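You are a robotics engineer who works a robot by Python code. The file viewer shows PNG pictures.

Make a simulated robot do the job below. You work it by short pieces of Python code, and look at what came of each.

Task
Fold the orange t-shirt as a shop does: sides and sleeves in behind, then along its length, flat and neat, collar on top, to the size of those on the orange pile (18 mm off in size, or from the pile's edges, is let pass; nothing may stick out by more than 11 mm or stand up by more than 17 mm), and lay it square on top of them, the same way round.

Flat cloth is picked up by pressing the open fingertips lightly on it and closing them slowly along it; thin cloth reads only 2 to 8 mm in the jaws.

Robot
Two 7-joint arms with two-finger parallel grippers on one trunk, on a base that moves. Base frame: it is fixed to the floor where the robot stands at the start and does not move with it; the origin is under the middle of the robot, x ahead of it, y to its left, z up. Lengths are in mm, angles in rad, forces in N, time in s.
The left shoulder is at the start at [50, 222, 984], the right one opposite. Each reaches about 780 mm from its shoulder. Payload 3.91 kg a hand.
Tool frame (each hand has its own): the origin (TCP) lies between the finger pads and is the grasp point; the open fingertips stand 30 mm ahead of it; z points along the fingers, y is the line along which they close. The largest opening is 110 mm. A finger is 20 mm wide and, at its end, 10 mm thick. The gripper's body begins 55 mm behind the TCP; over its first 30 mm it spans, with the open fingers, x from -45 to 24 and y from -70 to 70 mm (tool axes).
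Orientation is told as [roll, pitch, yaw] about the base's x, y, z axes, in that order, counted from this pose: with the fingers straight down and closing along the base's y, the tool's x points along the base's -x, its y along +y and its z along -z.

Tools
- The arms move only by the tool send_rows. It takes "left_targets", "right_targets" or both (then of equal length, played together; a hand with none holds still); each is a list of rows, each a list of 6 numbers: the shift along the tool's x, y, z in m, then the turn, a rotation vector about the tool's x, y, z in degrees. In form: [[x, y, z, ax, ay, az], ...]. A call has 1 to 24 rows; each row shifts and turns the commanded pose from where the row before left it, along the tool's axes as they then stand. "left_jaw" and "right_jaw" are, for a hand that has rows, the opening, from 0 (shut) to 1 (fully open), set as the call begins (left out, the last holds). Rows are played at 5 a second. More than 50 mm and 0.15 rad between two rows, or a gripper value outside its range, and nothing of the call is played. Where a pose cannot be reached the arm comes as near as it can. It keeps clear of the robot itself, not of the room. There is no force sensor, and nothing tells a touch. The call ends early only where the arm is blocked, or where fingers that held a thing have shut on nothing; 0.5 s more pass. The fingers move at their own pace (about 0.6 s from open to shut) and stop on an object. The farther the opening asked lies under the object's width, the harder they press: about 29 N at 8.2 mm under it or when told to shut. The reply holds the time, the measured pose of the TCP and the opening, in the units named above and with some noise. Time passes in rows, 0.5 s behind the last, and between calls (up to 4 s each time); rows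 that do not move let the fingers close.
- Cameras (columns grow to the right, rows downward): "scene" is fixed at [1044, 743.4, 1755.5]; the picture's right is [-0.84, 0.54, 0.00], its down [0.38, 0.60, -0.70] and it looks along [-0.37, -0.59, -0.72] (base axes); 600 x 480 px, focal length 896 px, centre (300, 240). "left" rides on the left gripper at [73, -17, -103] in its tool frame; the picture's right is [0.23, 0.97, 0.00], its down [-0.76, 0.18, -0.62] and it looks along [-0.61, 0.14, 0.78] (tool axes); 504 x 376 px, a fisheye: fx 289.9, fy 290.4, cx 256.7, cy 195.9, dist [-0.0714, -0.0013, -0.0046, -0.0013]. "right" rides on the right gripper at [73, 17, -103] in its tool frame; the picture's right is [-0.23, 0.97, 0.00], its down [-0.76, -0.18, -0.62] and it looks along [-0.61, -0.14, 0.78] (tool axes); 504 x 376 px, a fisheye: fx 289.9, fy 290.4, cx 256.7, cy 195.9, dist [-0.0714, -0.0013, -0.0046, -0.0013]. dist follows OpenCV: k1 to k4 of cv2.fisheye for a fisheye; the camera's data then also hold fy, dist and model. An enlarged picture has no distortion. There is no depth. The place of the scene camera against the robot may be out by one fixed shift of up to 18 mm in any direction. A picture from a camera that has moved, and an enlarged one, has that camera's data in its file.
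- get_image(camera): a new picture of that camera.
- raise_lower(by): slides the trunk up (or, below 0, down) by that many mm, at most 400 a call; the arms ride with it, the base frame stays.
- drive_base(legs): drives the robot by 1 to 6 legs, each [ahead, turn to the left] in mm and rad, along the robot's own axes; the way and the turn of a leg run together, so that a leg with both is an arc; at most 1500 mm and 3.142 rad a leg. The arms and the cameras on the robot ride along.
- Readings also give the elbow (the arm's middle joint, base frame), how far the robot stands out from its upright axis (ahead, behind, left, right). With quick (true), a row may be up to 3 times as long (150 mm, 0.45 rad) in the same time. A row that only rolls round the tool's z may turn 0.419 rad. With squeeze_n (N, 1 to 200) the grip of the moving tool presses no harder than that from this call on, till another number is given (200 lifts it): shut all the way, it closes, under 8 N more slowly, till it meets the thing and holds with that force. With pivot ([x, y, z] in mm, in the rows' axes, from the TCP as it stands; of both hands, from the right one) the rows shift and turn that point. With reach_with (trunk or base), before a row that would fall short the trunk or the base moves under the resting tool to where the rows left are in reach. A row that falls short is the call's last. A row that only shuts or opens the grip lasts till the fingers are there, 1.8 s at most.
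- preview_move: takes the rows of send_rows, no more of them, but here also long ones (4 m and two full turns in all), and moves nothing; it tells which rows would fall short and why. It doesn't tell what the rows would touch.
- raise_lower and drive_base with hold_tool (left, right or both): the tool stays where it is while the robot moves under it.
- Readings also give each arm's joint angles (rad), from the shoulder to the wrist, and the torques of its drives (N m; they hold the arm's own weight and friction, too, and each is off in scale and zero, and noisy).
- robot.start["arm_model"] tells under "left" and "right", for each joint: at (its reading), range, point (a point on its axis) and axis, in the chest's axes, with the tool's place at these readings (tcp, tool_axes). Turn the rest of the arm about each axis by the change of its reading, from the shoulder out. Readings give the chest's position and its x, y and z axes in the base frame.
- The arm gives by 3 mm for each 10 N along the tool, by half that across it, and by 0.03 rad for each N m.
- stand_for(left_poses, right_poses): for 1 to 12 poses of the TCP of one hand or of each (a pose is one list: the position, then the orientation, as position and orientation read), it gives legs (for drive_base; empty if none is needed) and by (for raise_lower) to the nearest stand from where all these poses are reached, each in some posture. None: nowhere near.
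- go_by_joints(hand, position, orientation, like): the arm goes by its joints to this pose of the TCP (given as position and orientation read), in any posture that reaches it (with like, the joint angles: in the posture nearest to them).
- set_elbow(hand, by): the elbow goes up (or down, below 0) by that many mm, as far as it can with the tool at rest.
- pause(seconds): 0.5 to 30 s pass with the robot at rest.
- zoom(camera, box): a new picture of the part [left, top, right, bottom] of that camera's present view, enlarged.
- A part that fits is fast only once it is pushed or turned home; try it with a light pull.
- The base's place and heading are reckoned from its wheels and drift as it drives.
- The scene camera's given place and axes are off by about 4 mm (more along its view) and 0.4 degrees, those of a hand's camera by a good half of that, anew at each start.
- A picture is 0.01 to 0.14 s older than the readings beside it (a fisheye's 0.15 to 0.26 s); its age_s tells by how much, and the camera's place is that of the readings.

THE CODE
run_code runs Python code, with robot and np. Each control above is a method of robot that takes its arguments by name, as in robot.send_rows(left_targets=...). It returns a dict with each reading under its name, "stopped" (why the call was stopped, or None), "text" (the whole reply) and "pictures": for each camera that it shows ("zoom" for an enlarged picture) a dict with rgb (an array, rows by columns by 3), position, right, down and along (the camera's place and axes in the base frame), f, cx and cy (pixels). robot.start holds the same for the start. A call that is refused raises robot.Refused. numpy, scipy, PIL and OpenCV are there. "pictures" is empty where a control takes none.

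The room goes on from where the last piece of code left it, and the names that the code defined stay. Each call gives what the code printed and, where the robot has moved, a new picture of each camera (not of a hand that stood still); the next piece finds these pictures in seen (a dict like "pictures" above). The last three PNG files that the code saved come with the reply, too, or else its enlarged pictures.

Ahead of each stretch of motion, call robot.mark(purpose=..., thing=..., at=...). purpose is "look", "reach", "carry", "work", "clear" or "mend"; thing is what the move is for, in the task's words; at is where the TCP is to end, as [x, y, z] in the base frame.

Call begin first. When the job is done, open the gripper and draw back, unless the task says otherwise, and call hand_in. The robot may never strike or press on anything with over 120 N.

Request:
begin()

```text
The code runs in /workdir/runs/start0.
clock: 0.0
left_position: [439.6, 270.5, 971.6]
left_orientation: [0.0, 0.0, 0.0]
left_width: 109.9
left_joint angles: [2.32, 0.864, -2.023, 1.628, 2.04, -1.691, 0.684]
left_joint torques: [10.83, -3.44, 5.76, -1.8, 0.14, 0.01, -0.01]
left_elbow: [208.1, 437.0, 1118.0]
right_position: [320.3, -117.6, 1016.5]
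right_orientation: [0.002, 0.0, 0.0]
right_width: 109.9
right_joint angles: [2.342, 0.653, -1.669, 1.934, -0.864, 1.702, -1.841]
right_joint torques: [8.01, -1.61, 6.3, -3.75, 0.02, -0.04, -0.02]
right_elbow: [229.0, -387.0, 1156.0]
trunk travel left (down, up): [-226.0, 257.0]
robot x, y, heading: [-1.5, -2.7, 0.002]
stands out: [490.0, 290.0, 510.0, 450.0]
chest position: [0.0, -0.0, 983.6]
chest axes: [[1.0, 0.0, 0.0], [0.0, 1.0, 0.0], [0.0, 0.0, 1.0]]
at 0 s; pictures: scene, right, left
```

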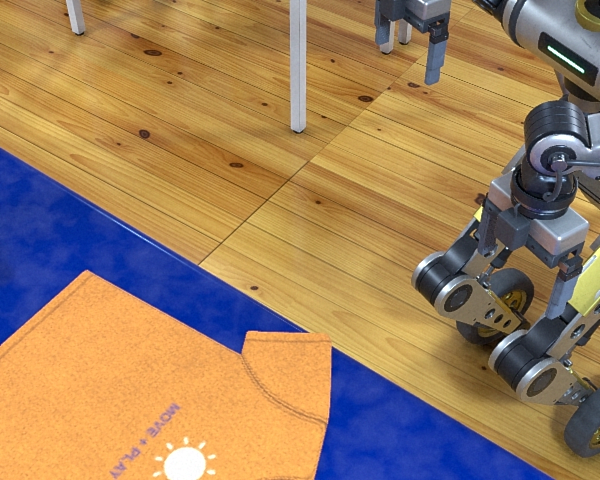

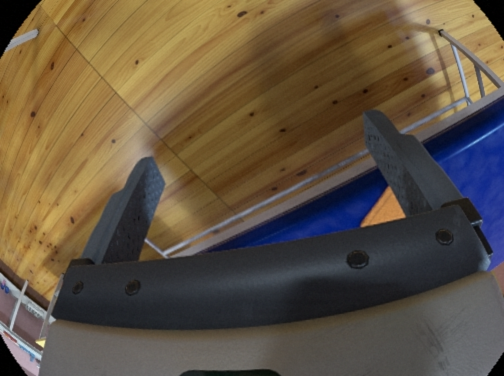

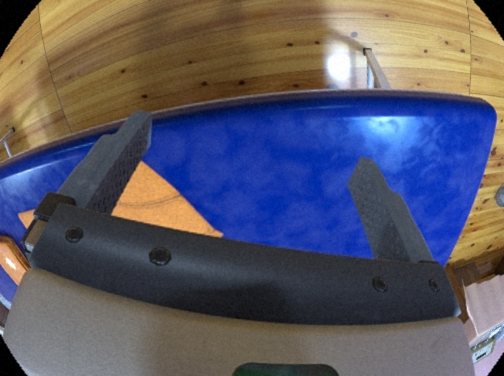

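```python
import json, os
print(os.getcwd(), os.listdir('.'))
s=robot.start
for k,v in s.items():
    if k=='pictures':
        for c,p in v.items():
            print(c,{kk:(vv if kk!='rgb' else vv.shape) for kk,vv in p.items()})
    else: print(k,v)
print([m for m in dir(robot) if not m.startswith('_')])
```

```text
/workdir/runs/start0 ['now.json', '.link', '.new', '.mark', '.shown', 'printed.txt', 'pics']
stopped None
text clock: 0.0
left_position: [439.6, 270.5, 971.6]
left_orientation: [0.0, 0.0, 0.0]
left_width: 109.9
left_joint angles: [2.32, 0.864, -2.023, 1.628, 2.04, -1.691, 0.684]
left_joint torques: [10.83, -3.44, 5.76, -1.8, 0.14, 0.01, -0.01]
left_elbow: [208.1, 437.0, 1118.0]
right_position: [320.3, -117.6, 1016.5]
right_orientation: [0.002, 0.0, 0.0]
right_width: 109.9
right_joint angles: [2.342, 0.653, -1.669, 1.934, -0.864, 1.702, -1.841]
right_joint torques: [8.01, -1.61, 6.3, -3.75, 0.02, -0.04, -0.02]
right_elbow: [229.0, -387.0, 1156.0]
trunk travel left (down, up): [-226.0, 257.0]
robot x, y, heading: [-1.5, -2.7, 0.002]
stands out: [490.0, 290.0, 510.0, 450.0]
chest position: [0.0, -0.0, 983.6]
chest axes: [[1.0, 0.0, 0.0], [0.0, 1.0, 0.0], [0.0, 0.0, 1.0]]
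clock 0.0
left_position [439.6, 270.5, 971.6]
left_orientation [0.0, 0.0, 0.0]
left_width 109.9
left_joint angles [2.32, 0.864, -2.023, 1.628, 2.04, -1.691, 0.684]
left_joint torques [10.83, -3.44, 5.76, -1.8, 0.14, 0.01, -0.01]
left_elbow [208.1, 437.0, 1118.0]
right_position [320.3, -117.6, 1016.5]
right_orientation [0.002, 0.0, 0.0]
right_width 109.9
right_joint angles [2.342, 0.653, -1.669, 1.934, -0.864, 1.702, -1.841]
right_joint torques [8.01, -1.61, 6.3, -3.75, 0.02, -0.04, -0.02]
right_elbow [229.0, -387.0, 1156.0]
trunk travel left (down, up) [-226.0, 257.0]
robot x, y, heading [-1.5, -2.7, 0.002]
stands out [490.0, 290.0, 510.0, 450.0]
chest position [0.0, -0.0, 983.6]
chest axes [[1.0, 0.0, 0.0], [0.0, 1.0, 0.0], [0.0, 0.0, 1.0]]
scene {'position': array([1044. ,  743.4, 1755.5]), 'right': array([-0.8444,  0.5357,  0.    ]), 'down': array([ 0.3833,  0.6042, -0.6986]), 'along': array([-0.3743, -0.5899, -0.7155]), 'f': 895.7, 'cx': 300.0, 'cy': 240.0, 'age_s': 0.048, 'rgb': (480, 600, 3)}
right {'position': array([ 247.5, -100.9, 1119.7]), 'right': array([0.2267, 0.974 , 0.0025]), 'down': array([ 0.7609, -0.1788,  0.6237]), 'along': array([ 0.608 , -0.1395, -0.7817]), 'f': 289.9, 'cx': 256.7, 'cy': 195.9, 'fy': 290.4, 'dist': array([-0.0714, -0.0013, -0.0046, -0.0013]), 'model': 'fisheye', 'age_s': 0.211, 'rgb': (376, 504, 3)}
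left {'position': array([ 366.1,  253.9, 1074.8]), 'right': array([-2.286e-01,  9.735e-01,  3.000e-04]), 'down': array([0.7605, 0.1784, 0.6243]), 'along': array([ 0.6077,  0.1429, -0.7812]), 'f': 289.9, 'cx': 256.7, 'cy': 195.9, 'fy': 290.4, 'dist': array([-0.0714, -0.0013, -0.0046, -0.0013]), 'model': 'fisheye', 'age_s': 0.183, 'rgb': (376, 504, 3)}
arm_model {'left': {'at': [2.31919, 0.86359, -2.02196, 1.62892, 2.04081, -1.69122, 0.68487], 'range': [[-1.15192, 2.96706], [-0.40143, 2.56563], [-2.56563, 2.56563], [0.03491, 2.51327], [-2.86234, 2.86234], [-2.00713, 2.00713], [-3.00197, 3.00197]], 'point': [[50.0, 157.8, 0.0], [50.0, 222.2, 0.0], [92.5, 290.1, 39.5], [207.7, 436.8, 134.5], [289.0, 393.4, 154.5], [439.6, 270.5, 178.0], [439.6, 270.5, 123.0]], 'axis': [[0.0, -1.0, 0.0], [-0.6804, 0.0, 0.7328], [-0.4761, -0.7602, -0.4421], [0.3694, 0.2833, -0.885], [-0.769, 0.6278, -0.12], [-0.6324, -0.7747, -0.0001], [-0.0001, -0.0001, 1.0]], 'slides': [False, False, False, False, False, False, False], 'tcp': [439.6, 270.5, -12.0], 'tool_axes': [[-1.0, -0.0002, -0.0001], [-0.0002, 1.0, 0.0001], [0.0001, 0.0001, -1.0]]}, 'right': {'at': [2.34293, 0.6524, -1.66853, 1.93348, -0.86429, 1.7017, -1.8422], 'range': [[-1.15192, 2.96706], [-0.40143, 2.56563], [-2.56563, 2.56563], [0.03491, 2.51327], [-2.86234, 2.86234], [-2.00713, 2.00713], [-3.00197, 3.00197]], 'point': [[50.0, -157.8, 0.0], [50.0, -222.2, 0.0], [100.8, -276.4, 49.5], [229.4, -387.1, 172.0], [268.2, -304.9, 197.1], [320.4, -117.9, 222.9], [320.4, -117.8, 167.9]], 'axis': [[0.0, -1.0, 0.0], [0.6977, 0.0, -0.7164], [0.5693, -0.6071, 0.5544], [-0.6519, 0.0776, 0.7543], [0.2665, 0.9548, 0.1321], [-0.9632, 0.2687, 0.0006], [-0.0001, 0.0016, -1.0]], 'slides': [False, False, False, False, False, False, False], 'tcp': [320.3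, -117.6, 32.9], 'tool_axes': [[-1.0, 0.0007, 0.0001], [0.0007, 1.0, 0.0016], [-0.0001, 0.0016, -1.0]]}}
['Refused', 'start']
at 0 s; pictures: none, as the robot has not moved
```

```python
import cv2
from PIL import Image
from scipy.spatial.transform import Rotation as Rot
def ray(p,u,v):
    if p.get('model')=='fisheye':
        K=np.array([[p['f'],0,p['cx']],[0,p['fy'],p['cy']],[0,0,1.]])
        x,y=cv2.fisheye.undistortPoints(np.array([[[u,v]]],float),K,np.array(p['dist'],float).reshape(4,1))[0,0]
    else:
        x=(u-p['cx'])/p['f']; y=(v-p['cy'])/p.get('fy',p['f'])
    d=np.array(p['along'])+x*np.array(p['right'])+y*np.array(p['down'])
    return d/np.linalg.norm(d)
def hit(p,u,v,z):
    d=ray(p,u,v); o=np.array(p['position']); return o+d*(z-o[2])/d[2]
def proj(p,P):
    P=np.atleast_2d(np.array(P,float))-np.array(p['position'])
    x=P@np.array(p['right']);y=P@np.array(p['down']);z=P@np.array(p['along'])
    if p.get('model')=='fisheye':
        r=np.hypot(x,y)+1e-9; th=np.arctan2(r,z); k=p['dist']
        td=th*(1+k[0]*th**2+k[1]*th**4+k[2]*th**6+k[3]*th**8)
        uv=np.stack([p['cx']+p['f']*td*x/r,p['cy']+p['fy']*td*y/r],1)
        uv[th>1.35]=-1000
        return uv
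    uv=np.stack([p['cx']+p['f']*x/z,p['cy']+p.get('fy',p['f'])*y/z],1); uv[z<=0]=-1000
    return uv
def tri(obs):
    A=np.zeros((3,3));b=np.zeros(3)
    for p,u,v in obs:
        d=ray(p,u,v);M=np.eye(3)-np.outer(d,d);A+=M;b+=M@np.array(p['position'])
    X=np.linalg.solve(A,b)
    return X,[np.round(proj(p,X)[0]-[u,v],1) for p,u,v in obs]
def save(p,name,s=2):
    im=p['rgb'] if isinstance(p,dict) else p
    Image.fromarray(cv2.resize(im,None,fx=s,fy=s,interpolation=cv2.INTER_CUBIC)).save(name)
P0=robot.start['pictures']
for z in (700,750,800):
    print(z,[np.round(hit(P0['scene'],u,v,z)[:2]) for u,v in [(0,148),(555,480),(87,270),(243,354),(246,331),(331,334),(328,422),(185,466),(0,480),(0,345)]])
save(P0['scene'],'a.png');save(P0['left'],'b.png');save(P0['right'],'c.png')
```

```text
700 [array([ 829., -620.]), array([445., 421.]), array([ 814., -252.]), array([687.,  26.]), array([662.,  -9.]), array([558.,  64.]), array([647., 189.]), array([844., 144.]), array([1057.,   33.]), array([ 982., -181.])]
750 [array([ 840., -555.]), array([474., 437.]), array([ 825., -205.]), array([704.,  60.]), array([680.,  26.]), array([581.,  96.]), array([665., 215.]), array([853., 173.]), array([1057.,   67.]), array([ 985., -137.])]
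800 [array([ 850., -491.]), array([502., 452.]), array([ 836., -158.]), array([721.,  94.]), array([698.,  62.]), array([604., 128.]), array([684., 242.]), array([863., 201.]), array([1056.,  100.]), array([988., -94.])]
at 0 s; pictures: a.png, b.png, c.png
```

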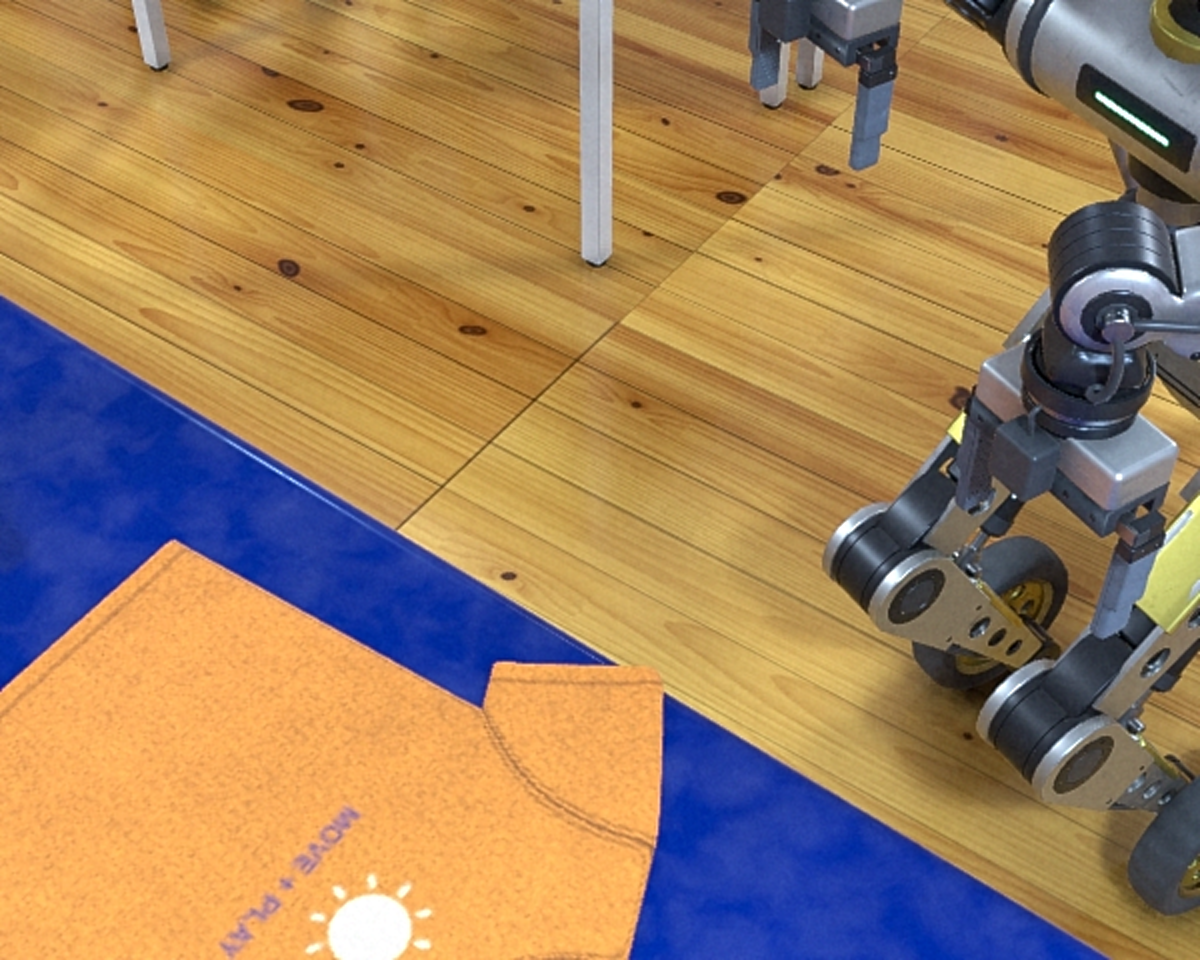

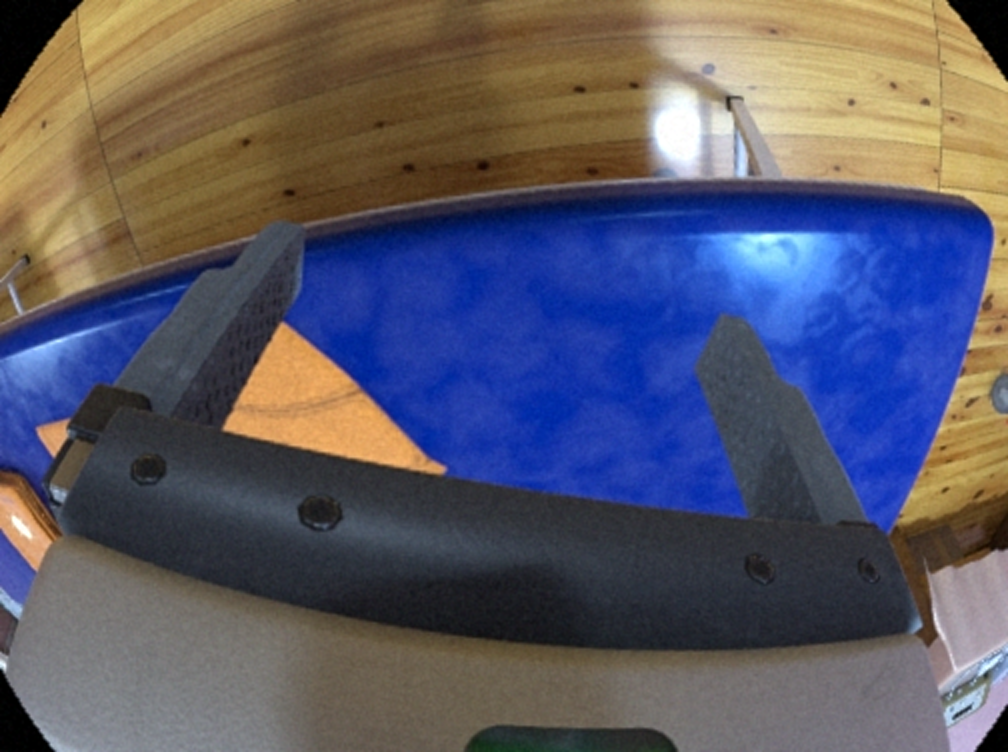

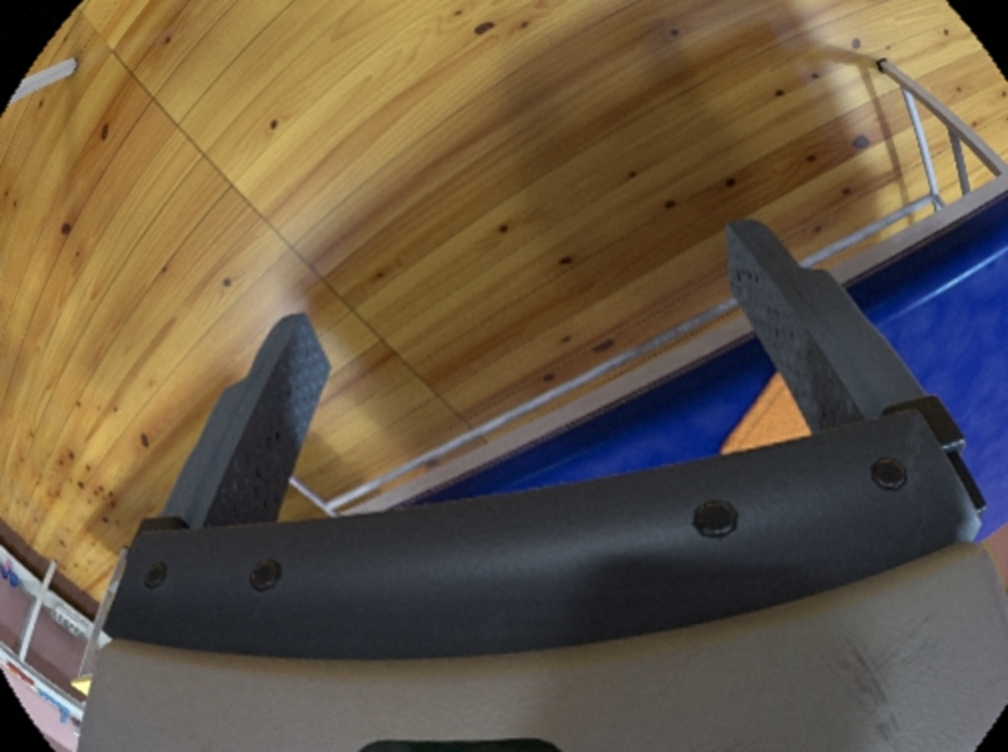

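```python
S,L,R=P0['scene'],P0['left'],P0['right']
print(tri([(S,331,334),(L,142,161)]))
print(tri([(S,87,270),(L,18.5,214),(R,361,226)]))
z=robot.zoom(camera='left',box=[0,200,100,320])['pictures']['zoom']; save(z,'a.png',1)
print({k:v for k,v in z.items() if k!='rgb'},z['rgb'].shape)
z2=robot.zoom(camera='scene',box=[0,240,360,480])['pictures']['zoom']; save(z2,'b.png',1)
for uv in [(10,262),(0,236),(25,270),(490,100),(445,265),(223,234)]:
    print(uv,np.round(hit(L,*uv,770)))
```

```text
(array([590.19048454, 130.9032087 , 770.78790286]), [array([ 8.9, 10.3]), array([-12.7,   4.1])])
(array([742.33659064, -80.74664406, 787.00710315]), [array([83.5, 13.7]), array([19.7,  6.8]), array([-39.9,  51.4])])
{'position': array([ 366.1,  253.9, 1074.8]), 'right': array([-2.286e-01,  9.735e-01,  3.000e-04]), 'down': array([0.7605, 0.1784, 0.6243]), 'along': array([ 0.6077,  0.1429, -0.7812]), 'f': 457.2, 'cx': 785.9, 'cy': 58.3, 'age_s': 0.183} (504, 504, 3)
(10, 262) [1015. -346.  770.]
(0, 236) [ 890. -320.  770.]
(25, 270) [1017. -272.  770.]
(490, 100) [348. 604. 770.]
(445, 265) [700. 766. 770.]
(223, 234) [687. 277. 770.]
at 0 s; pictures: a.png, b.png
```

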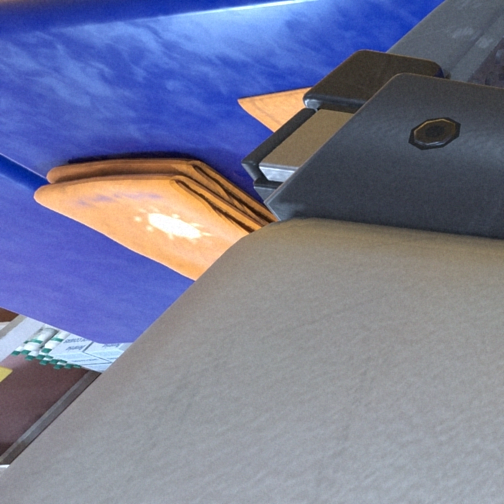

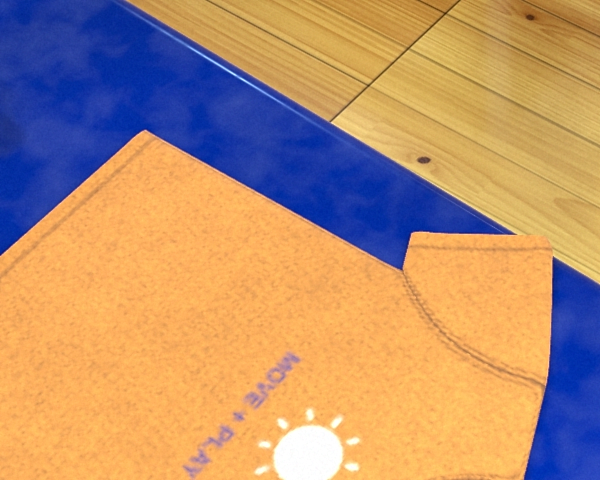

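```python
zl=robot.zoom(camera='left',box=[100,130,240,270])['pictures']['zoom']; save(zl,'a.png',2)
zr=robot.zoom(camera='right',box=[330,150,440,260])['pictures']['zoom']; save(zr,'b.png',2)
print(tri([(S,328,423),(L,180,193)]))
print(tri([(S,246,331),(R,361,226)]))
print(tri([(S,87,270),(L,18.5,214)]))
```

```text
(array([657.68689724, 201.35194878, 726.21215251]), [array([-1.3, -1.4]), array([ 1.5, -0.5])])
(array([673.08379003,  14.34450964, 731.33074491]), [array([0.8, 0.4]), array([-0.4,  0.5])])
(array([ 820.55106489, -226.07948959,  727.73060312]), [array([0.1, 0. ]), array([-0., -0.])])
at 0 s; pictures: a.png, b.png
```

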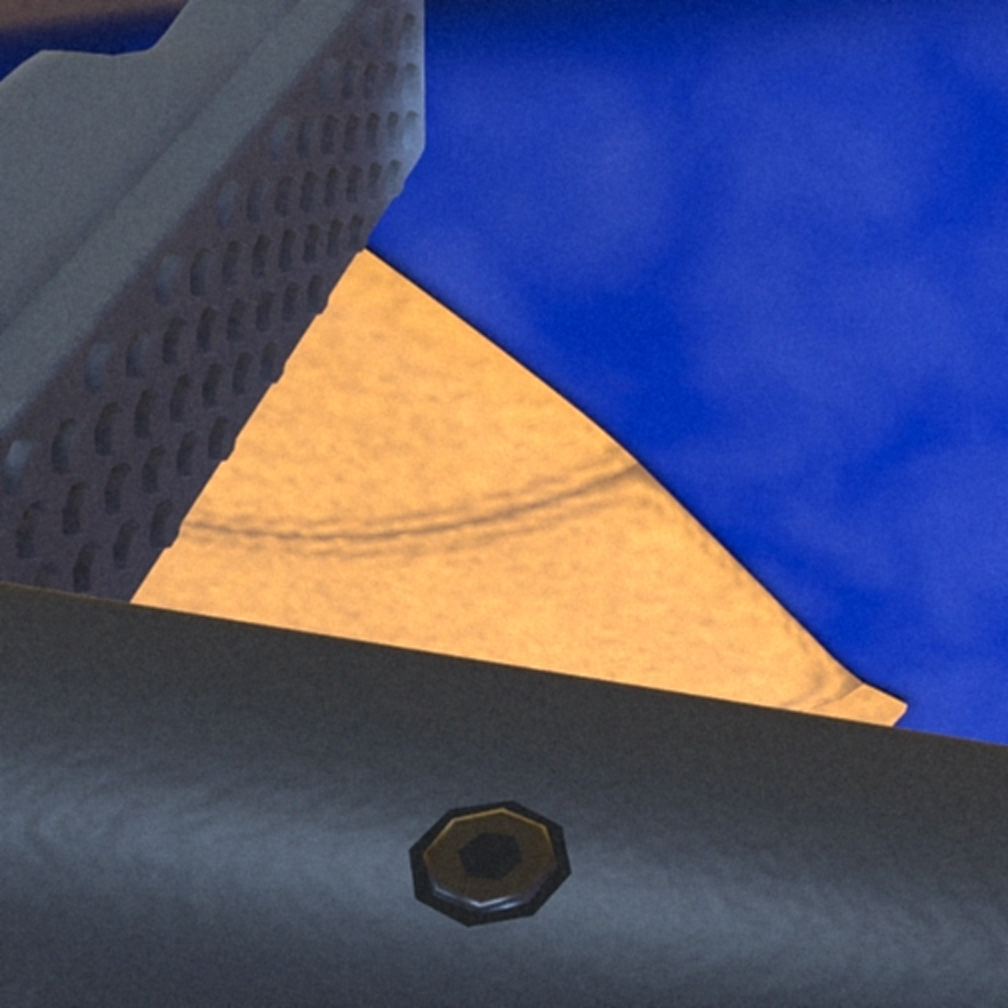

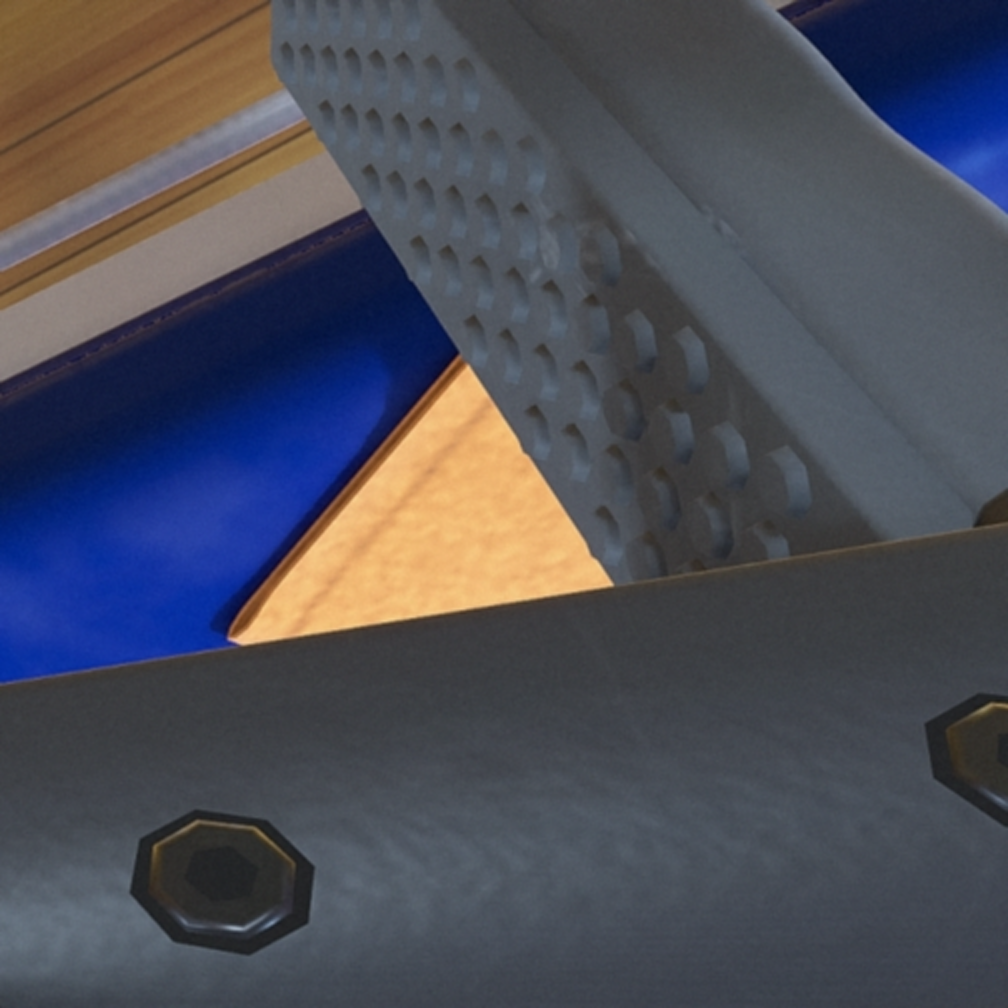

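```python
ZT=728
e1,e2=hit(S,0,148,ZT),hit(S,555,480,ZT)
d=(e2-e1)[:2];d/=np.linalg.norm(d); TH=np.arctan2(-d[0],d[1]); print(e1,e2,TH)
def toT(P,th=None):
    th=TH if th is None else th
    P=np.array(P,float);c,s=np.cos(th),np.sin(th)
    Q=P.copy();Q[...,0]=c*P[...,0]+s*P[...,1];Q[...,1]=-s*P[...,0]+c*P[...,1];return Q
def toB(P,th=None): return toT(P,-(TH if th is None else th))
def ortho(p,z,ur=(400,1400),vr=(-1000,600),res=1.5,grid=100,th=None):
    us=np.arange(ur[1],ur[0],-res);vs=np.arange(vr[1],vr[0],-res)
    U,V=np.meshgrid(us,vs,indexing='ij')
    P=toB(np.stack([U,V,np.full_like(U,z)],-1).reshape(-1,3),th)
    uv=proj(p,P).reshape(len(us),len(vs),2).astype(np.float32)
    im=cv2.remap(p['rgb'],uv[...,0],uv[...,1],cv2.INTER_CUBIC)
    if grid:
        ov=im.copy()
        for u in np.arange(np.ceil(ur[0]/grid)*grid,ur[1],grid):
            r=int(round((ur[1]-u)/res));cv2.line(ov,(0,r),(im.shape[1],r),(255,255,255),1)
        for v in np.arange(np.ceil(vr[0]/grid)*grid,vr[1],grid):
            c=int(round((vr[1]-v)/res));cv2.line(ov,(c,0),(c,im.shape[0]),(255,255,255),1)
        im=cv2.addWeighted(im,.7,ov,.3,0)
        for u in np.arange(np.ceil(ur[0]/grid)*grid,ur[1],grid):
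            r=int(round((ur[1]-u)/res));cv2.putText(im,str(int(u)),(2,r-2),0,.4,(255,255,0),1)
        for v in np.arange(np.ceil(vr[0]/grid)*grid,vr[1],grid):
            c=int(round((vr[1]-v)/res));cv2.putText(im,str(int(v)),(c+2,12),0,.4,(255,255,0),1)
    return im
save(ortho(S,ZT),'a.png',1);save(ortho(L,ZT),'b.png',1)
print([np.round(toT(hit(S,u,v,ZT))[:2]) for u,v in [(0,148),(555,480),(87,270),(243,354),(246,331),(331,334),(328,422),(185,466),(0,480),(0,345)]])
```

```text
[ 835.14329868 -583.59513924  728.        ] [461.21709081 429.81166289 728.        ] 0.3534818942827995
[array([ 581., -837.]), array([581., 244.]), array([ 692., -496.]), array([ 669., -199.]), array([ 635., -223.]), array([ 564., -121.]), array([687., -36.]), array([ 852., -144.]), array([1009., -317.]), array([ 869., -488.])]
at 0 s; pictures: a.png, b.png
```

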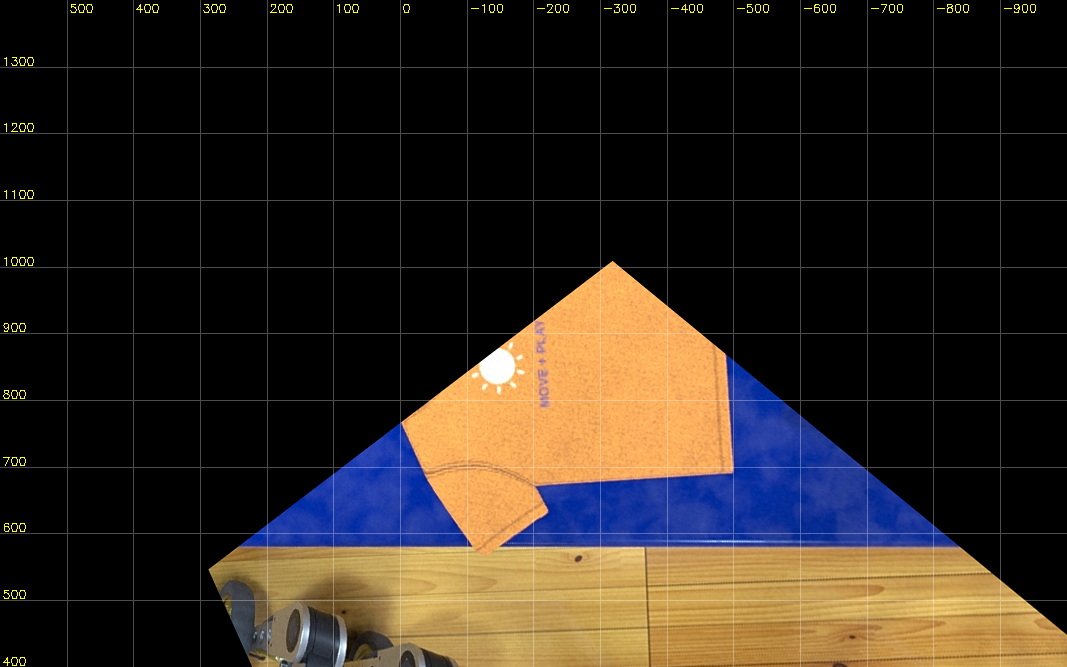

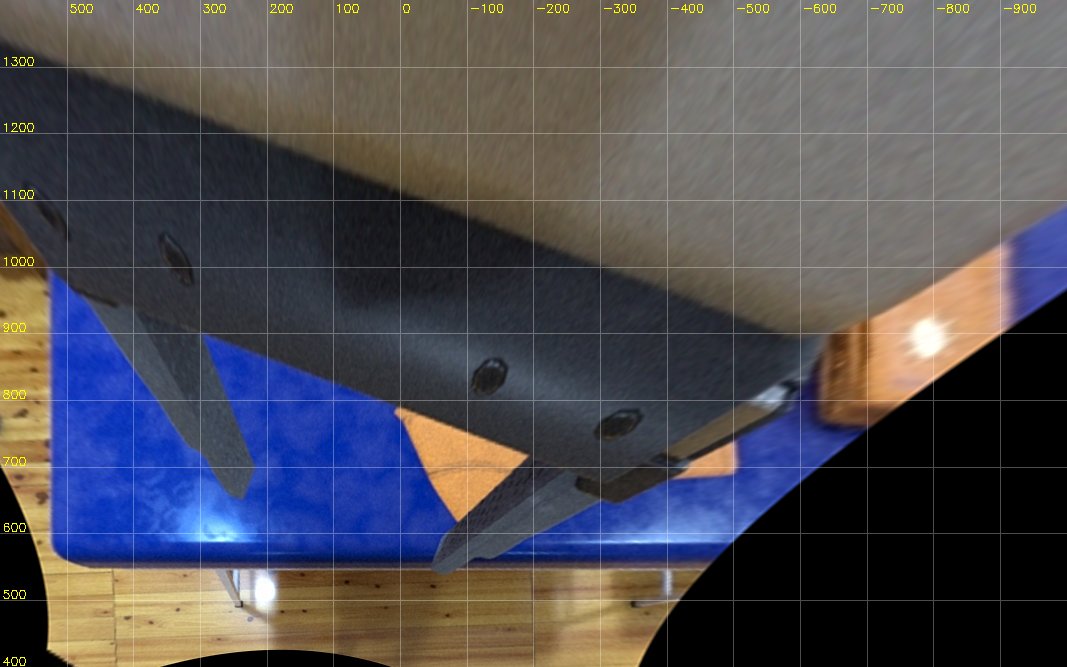

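```python
z=robot.zoom(camera='scene',box=[360,160,600,480])['pictures']['zoom']; save(z,'a.png',2)
for zz in (100,200,250,300,350,400):
    print(zz,[np.round(hit(S,u,v,zz)[:2]) for u,v in [(440,283),(523,365),(415,275),(490,357),(510,300)]])
zr=robot.zoom(camera='right',box=[380,0,504,124])['pictures']['zoom']; save(zr,'b.png',2)
zr=robot.zoom(camera='right',box=[120,130,300,270])['pictures']['zoom']; save(zr,'c.png',2)
print(toT(hit(R,440,32,0)),toT(hit(L,367,49,0)),toT(hit(L,13,130,0)))
print(toT(tri([(R,440,32),(L,367,49)])[0]))
```

```text
100 [array([ -34., -311.]), array([-37., -15.]), array([   2., -365.]), array([ 11., -72.]), array([-143., -177.])]
200 [array([  31., -248.]), array([28., 31.]), array([  65., -298.]), array([ 73., -23.]), array([ -71., -121.])]
250 [array([  63., -216.]), array([61., 54.]), array([  96., -265.]), array([105.,   2.]), array([-36., -94.])]
300 [array([  96., -184.]), array([93., 77.]), array([ 127., -231.]), array([136.,  27.]), array([  0., -66.])]
350 [array([ 129., -152.]), array([126., 100.]), array([ 159., -198.]), array([167.,  51.]), array([ 36., -38.])]
400 [array([ 161., -120.]), array([159., 123.]), array([ 190., -164.]), array([198.,  76.]), array([ 72., -10.])]
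[618.54960107 517.78103616   0.        ] [617.81955882 517.1663639    0.        ] [  632.29315455 -1322.65692838     0.        ]
[617.36748188 515.98536812   2.9760666 ]
at 0 s; pictures: a.png, b.png, c.png
```

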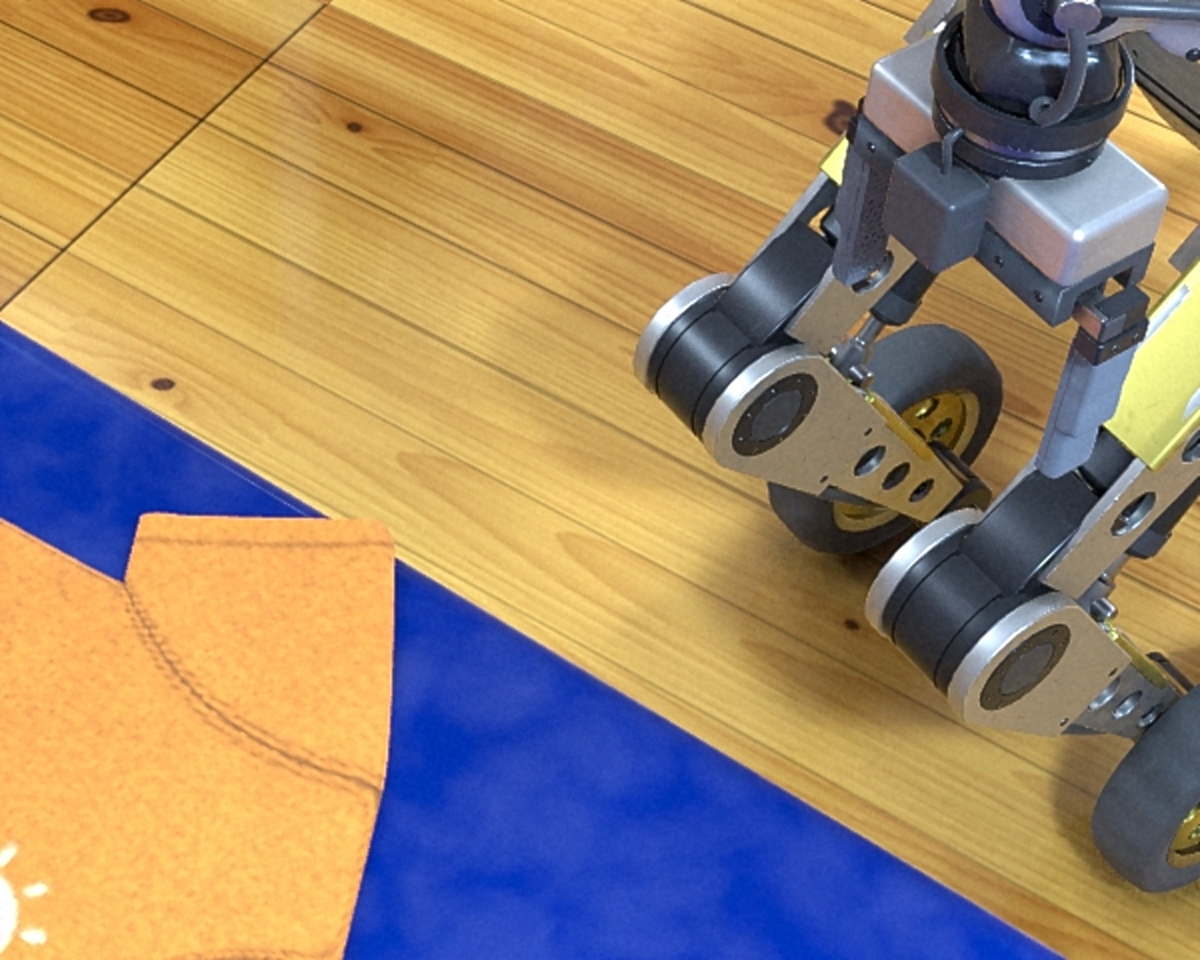

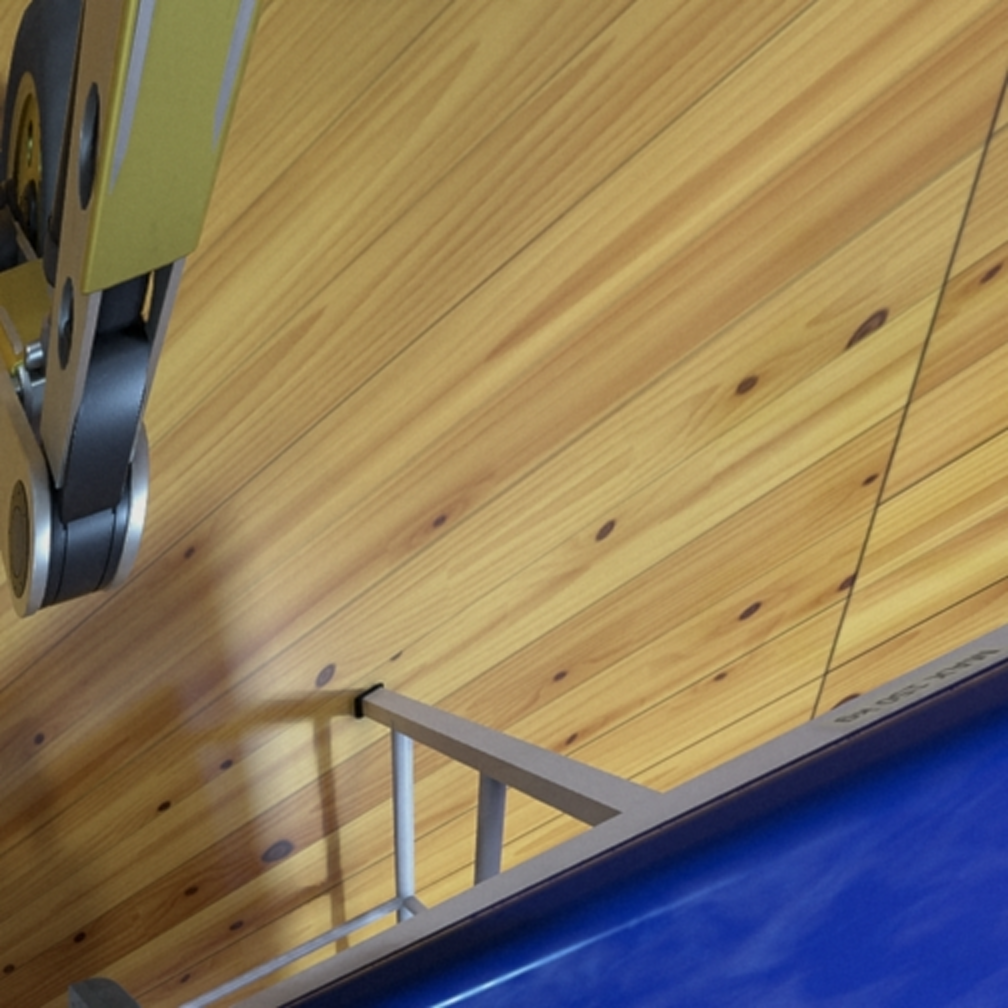

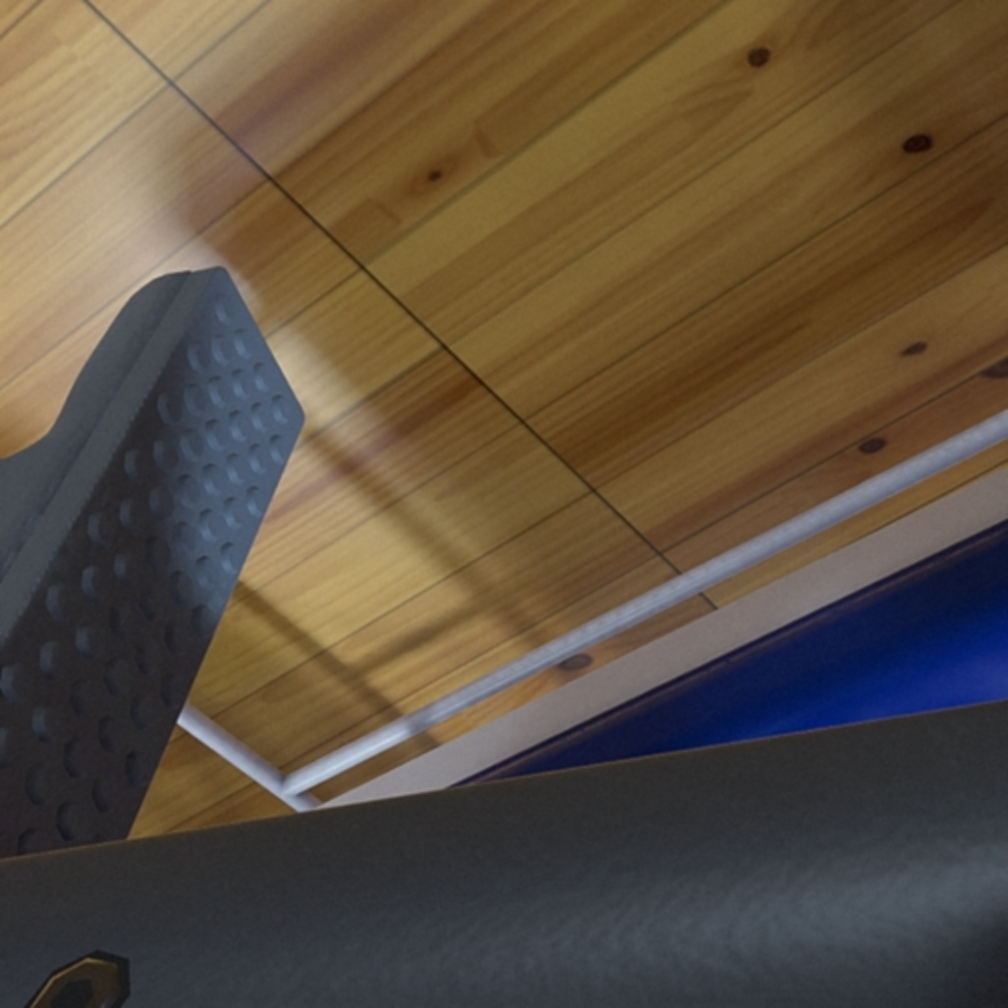

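```python
zp=robot.zoom(camera='left',box=[0,200,100,320])['pictures']['zoom']
for zz in (750,760,770,780):
    print(zz,[np.round(toT(hit(zp,u,v,zz))[:2]) for u,v in [(35,195),(172,182),(175,226),(195,278),(255,232)]])
print([np.round(toT(hit(zp,u,v,728))[:2]) for u,v in [(48,165),(200,158),(275,215)]])
R0=np.diag([-1.,1,-1])
def rpy2R(o): return Rot.from_euler('xyz',o).as_matrix()@R0
def R2rpy(R): return Rot.from_matrix(R@R0.T).as_euler('xyz')
AM=robot.start['arm_model']
def fk(hand,q):
    m=AM[hand];T=np.eye(4);pts=[]
    for i in range(7):
        a=np.array(m['axis'][i]);a/=np.linalg.norm(a);p=np.array(m['point'][i])
        pts.append(T[:3,:3]@p+T[:3,3])
        Rm=Rot.from_rotvec(a*(q[i]-m['at'][i])).as_matrix()
        Ti=np.eye(4);Ti[:3,:3]=Rm;Ti[:3,3]=p-Rm@p;T=T@Ti
    return T[:3,:3]@np.array(m['tcp'])+T[:3,3],T[:3,:3]@np.array(m['tool_axes']).T,pts
for h in ('left','right'):
    p=np.array(AM[h]['point']);print(np.linalg.norm(p[3]-p[1]),np.linalg.norm(p[5]-p[3]),np.linalg.norm(np.array(AM[h]['tcp'])-p[5]))
    print(fk(h,AM[h]['at'])[:2])
```

```text
750 [array([ 786., -836.]), array([ 784., -649.]), array([ 866., -733.]), array([ 994., -836.]), array([ 892., -643.])]
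760 [array([ 775., -806.]), array([ 773., -626.]), array([ 853., -707.]), array([ 976., -807.]), array([ 878., -620.])]
770 [array([ 764., -777.]), array([ 762., -602.]), array([ 840., -681.]), array([ 959., -778.]), array([ 864., -597.])]
780 [array([ 753., -748.]), array([ 751., -579.]), array([ 826., -655.]), array([ 942., -749.]), array([ 849., -574.])]
[array([ 760., -816.]), array([ 771., -624.]), array([ 889., -633.])]
298.34996229260696 288.6616531512283 190.0
(array([439.6, 270.5, -12. ]), array([[-1.e+00, -2.e-04,  1.e-04],
       [-2.e-04,  1.e+00,  1.e-04],
       [-1.e-04,  1.e-04, -1.e+00]]))
298.2622503770801 288.6874607599021 190.00026315771248
(array([ 320.3, -117.6,   32.9]), array([[-1.0e+00,  7.0e-04, -1.0e-04],
       [ 7.0e-04,  1.0e+00,  1.6e-03],
       [ 1.0e-04,  1.6e-03, -1.0e+00]]))
at 0 s; pictures: 009_zoom.png
```

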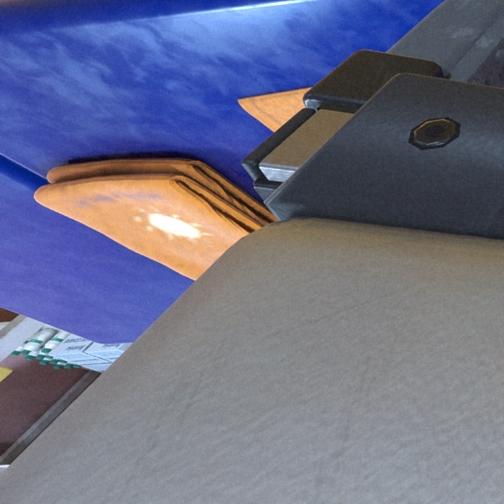

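```python
state={}
def upd(r):
    for k,v in r.items():
        if k not in('pictures','text'): state[k]=v
    return r
upd(robot.start)
def show():
    for h in('left','right'):
        print(h,'T',np.round(toT(state[h+'_position']),1),'rpy',state[h+'_orientation'],'w',state[h+'_width'],'q',state[h+'_joint angles'])
    b=state['robot x, y, heading'];print('base T',np.round(toT([b[0],b[1],0])[:2],1),round(b[2]-TH,3),'chest',state['chest position'],'t',state['clock'],'stopped',state['stopped'])
print('other table leg',toT(hit(S,298,131,0)),toT(hit(S,385,52,0)))
h1=-1.087
robot.mark(purpose='reach',thing='orange t-shirt',at=[float(x) for x in toB([700,-130,972])])
r=upd(robot.drive_base(legs=[[0,h1+TH],[390,0],[109,-h1]]))
print(r['text']);show()
```

```text
other table leg [-498.47791233 -996.18496092    0.        ] [-1023.10063003 -1020.39239694     0.        ]
clock: 7.3
left_position: [707.9, 119.3, 971.7]
left_orientation: [0.0, 0.0, 0.356]
left_width: 109.9
left_joint angles: [2.316, 0.864, -2.018, 1.628, 2.04, -1.693, 0.686]
left_joint torques: [10.7, -3.74, 5.94, -1.89, 0.07, -0.03, 0.01]
left_elbow: [433.0, 195.0, 1118.0]
right_position: [731.0, -285.5, 1016.2]
right_orientation: [0.002, 0.0, 0.354]
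right_width: 109.9
right_joint angles: [2.34, 0.651, -1.667, 1.932, -0.866, 1.702, -1.841]
right_joint torques: [7.62, -0.97, 6.23, -3.3, 0.0, -0.13, 0.0]
right_elbow: [740.0, -570.0, 1155.0]
trunk travel left (down, up): [-226.0, 257.0]
robot x, y, heading: [387.1, -284.5, 0.36]
stands out: [490.0, 290.0, 510.0, 450.0]
chest position: [389.6, -287.0, 983.6]
chest axes: [[0.9376, 0.3478, 0.0001], [-0.3478, 0.9376, 0.0002], [-0.0001, -0.0002, 1.0]]
left T [ 705.4 -133.1  971.7] rpy [0.0, 0.0, 0.356] w 109.9 q [2.316, 0.864, -2.018, 1.628, 2.04, -1.693, 0.686]
right T [ 587.  -520.9 1016.2] rpy [0.002, 0.0, 0.354] w 109.9 q [2.34, 0.651, -1.667, 1.932, -0.866, 1.702, -1.841]
base T [ 264.7 -400.9] 0.007 chest [389.6, -287.0, 983.6] t 7.3 stopped None
at 7 s; pictures: scene, right, left
```

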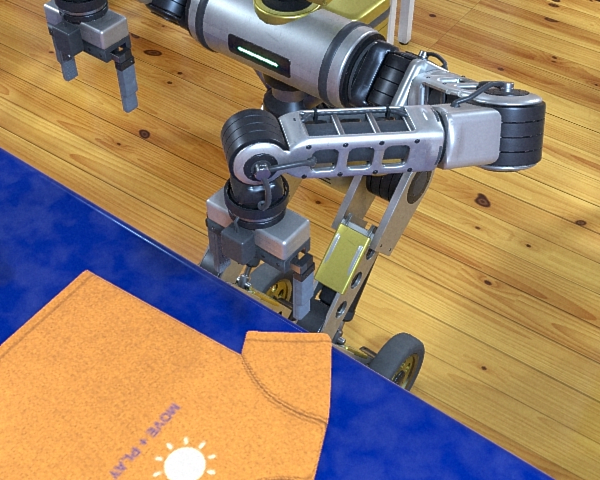

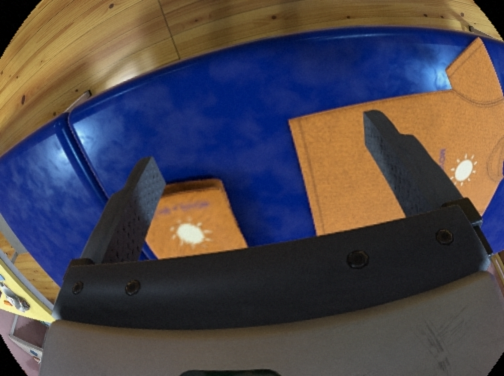

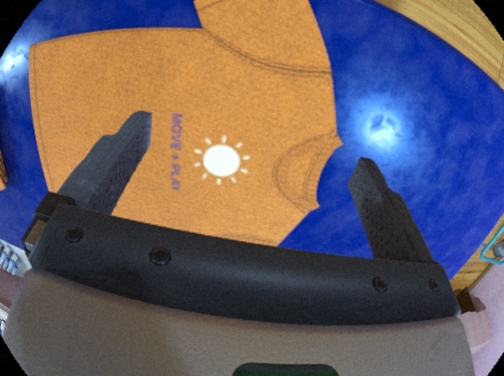

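```python
P1=dict(seen)
Z=lambda c,b: robot.zoom(camera=c,box=[int(x) for x in b])['pictures']['zoom']
save(Z('left',[250,110,370,230]),'a.png',2)
save(Z('scene',[180,30,480,400]),'b.png',2)
a=ortho(P1['left'],ZT,ur=(500,1200),vr=(-900,200),res=1.1);b=ortho(P1['right'],ZT,ur=(500,1200),vr=(-900,200),res=1.1)
save(np.vstack([a,b]),'c.png',1)
```

```text
at 7 s; pictures: a.png, b.png, c.png
```

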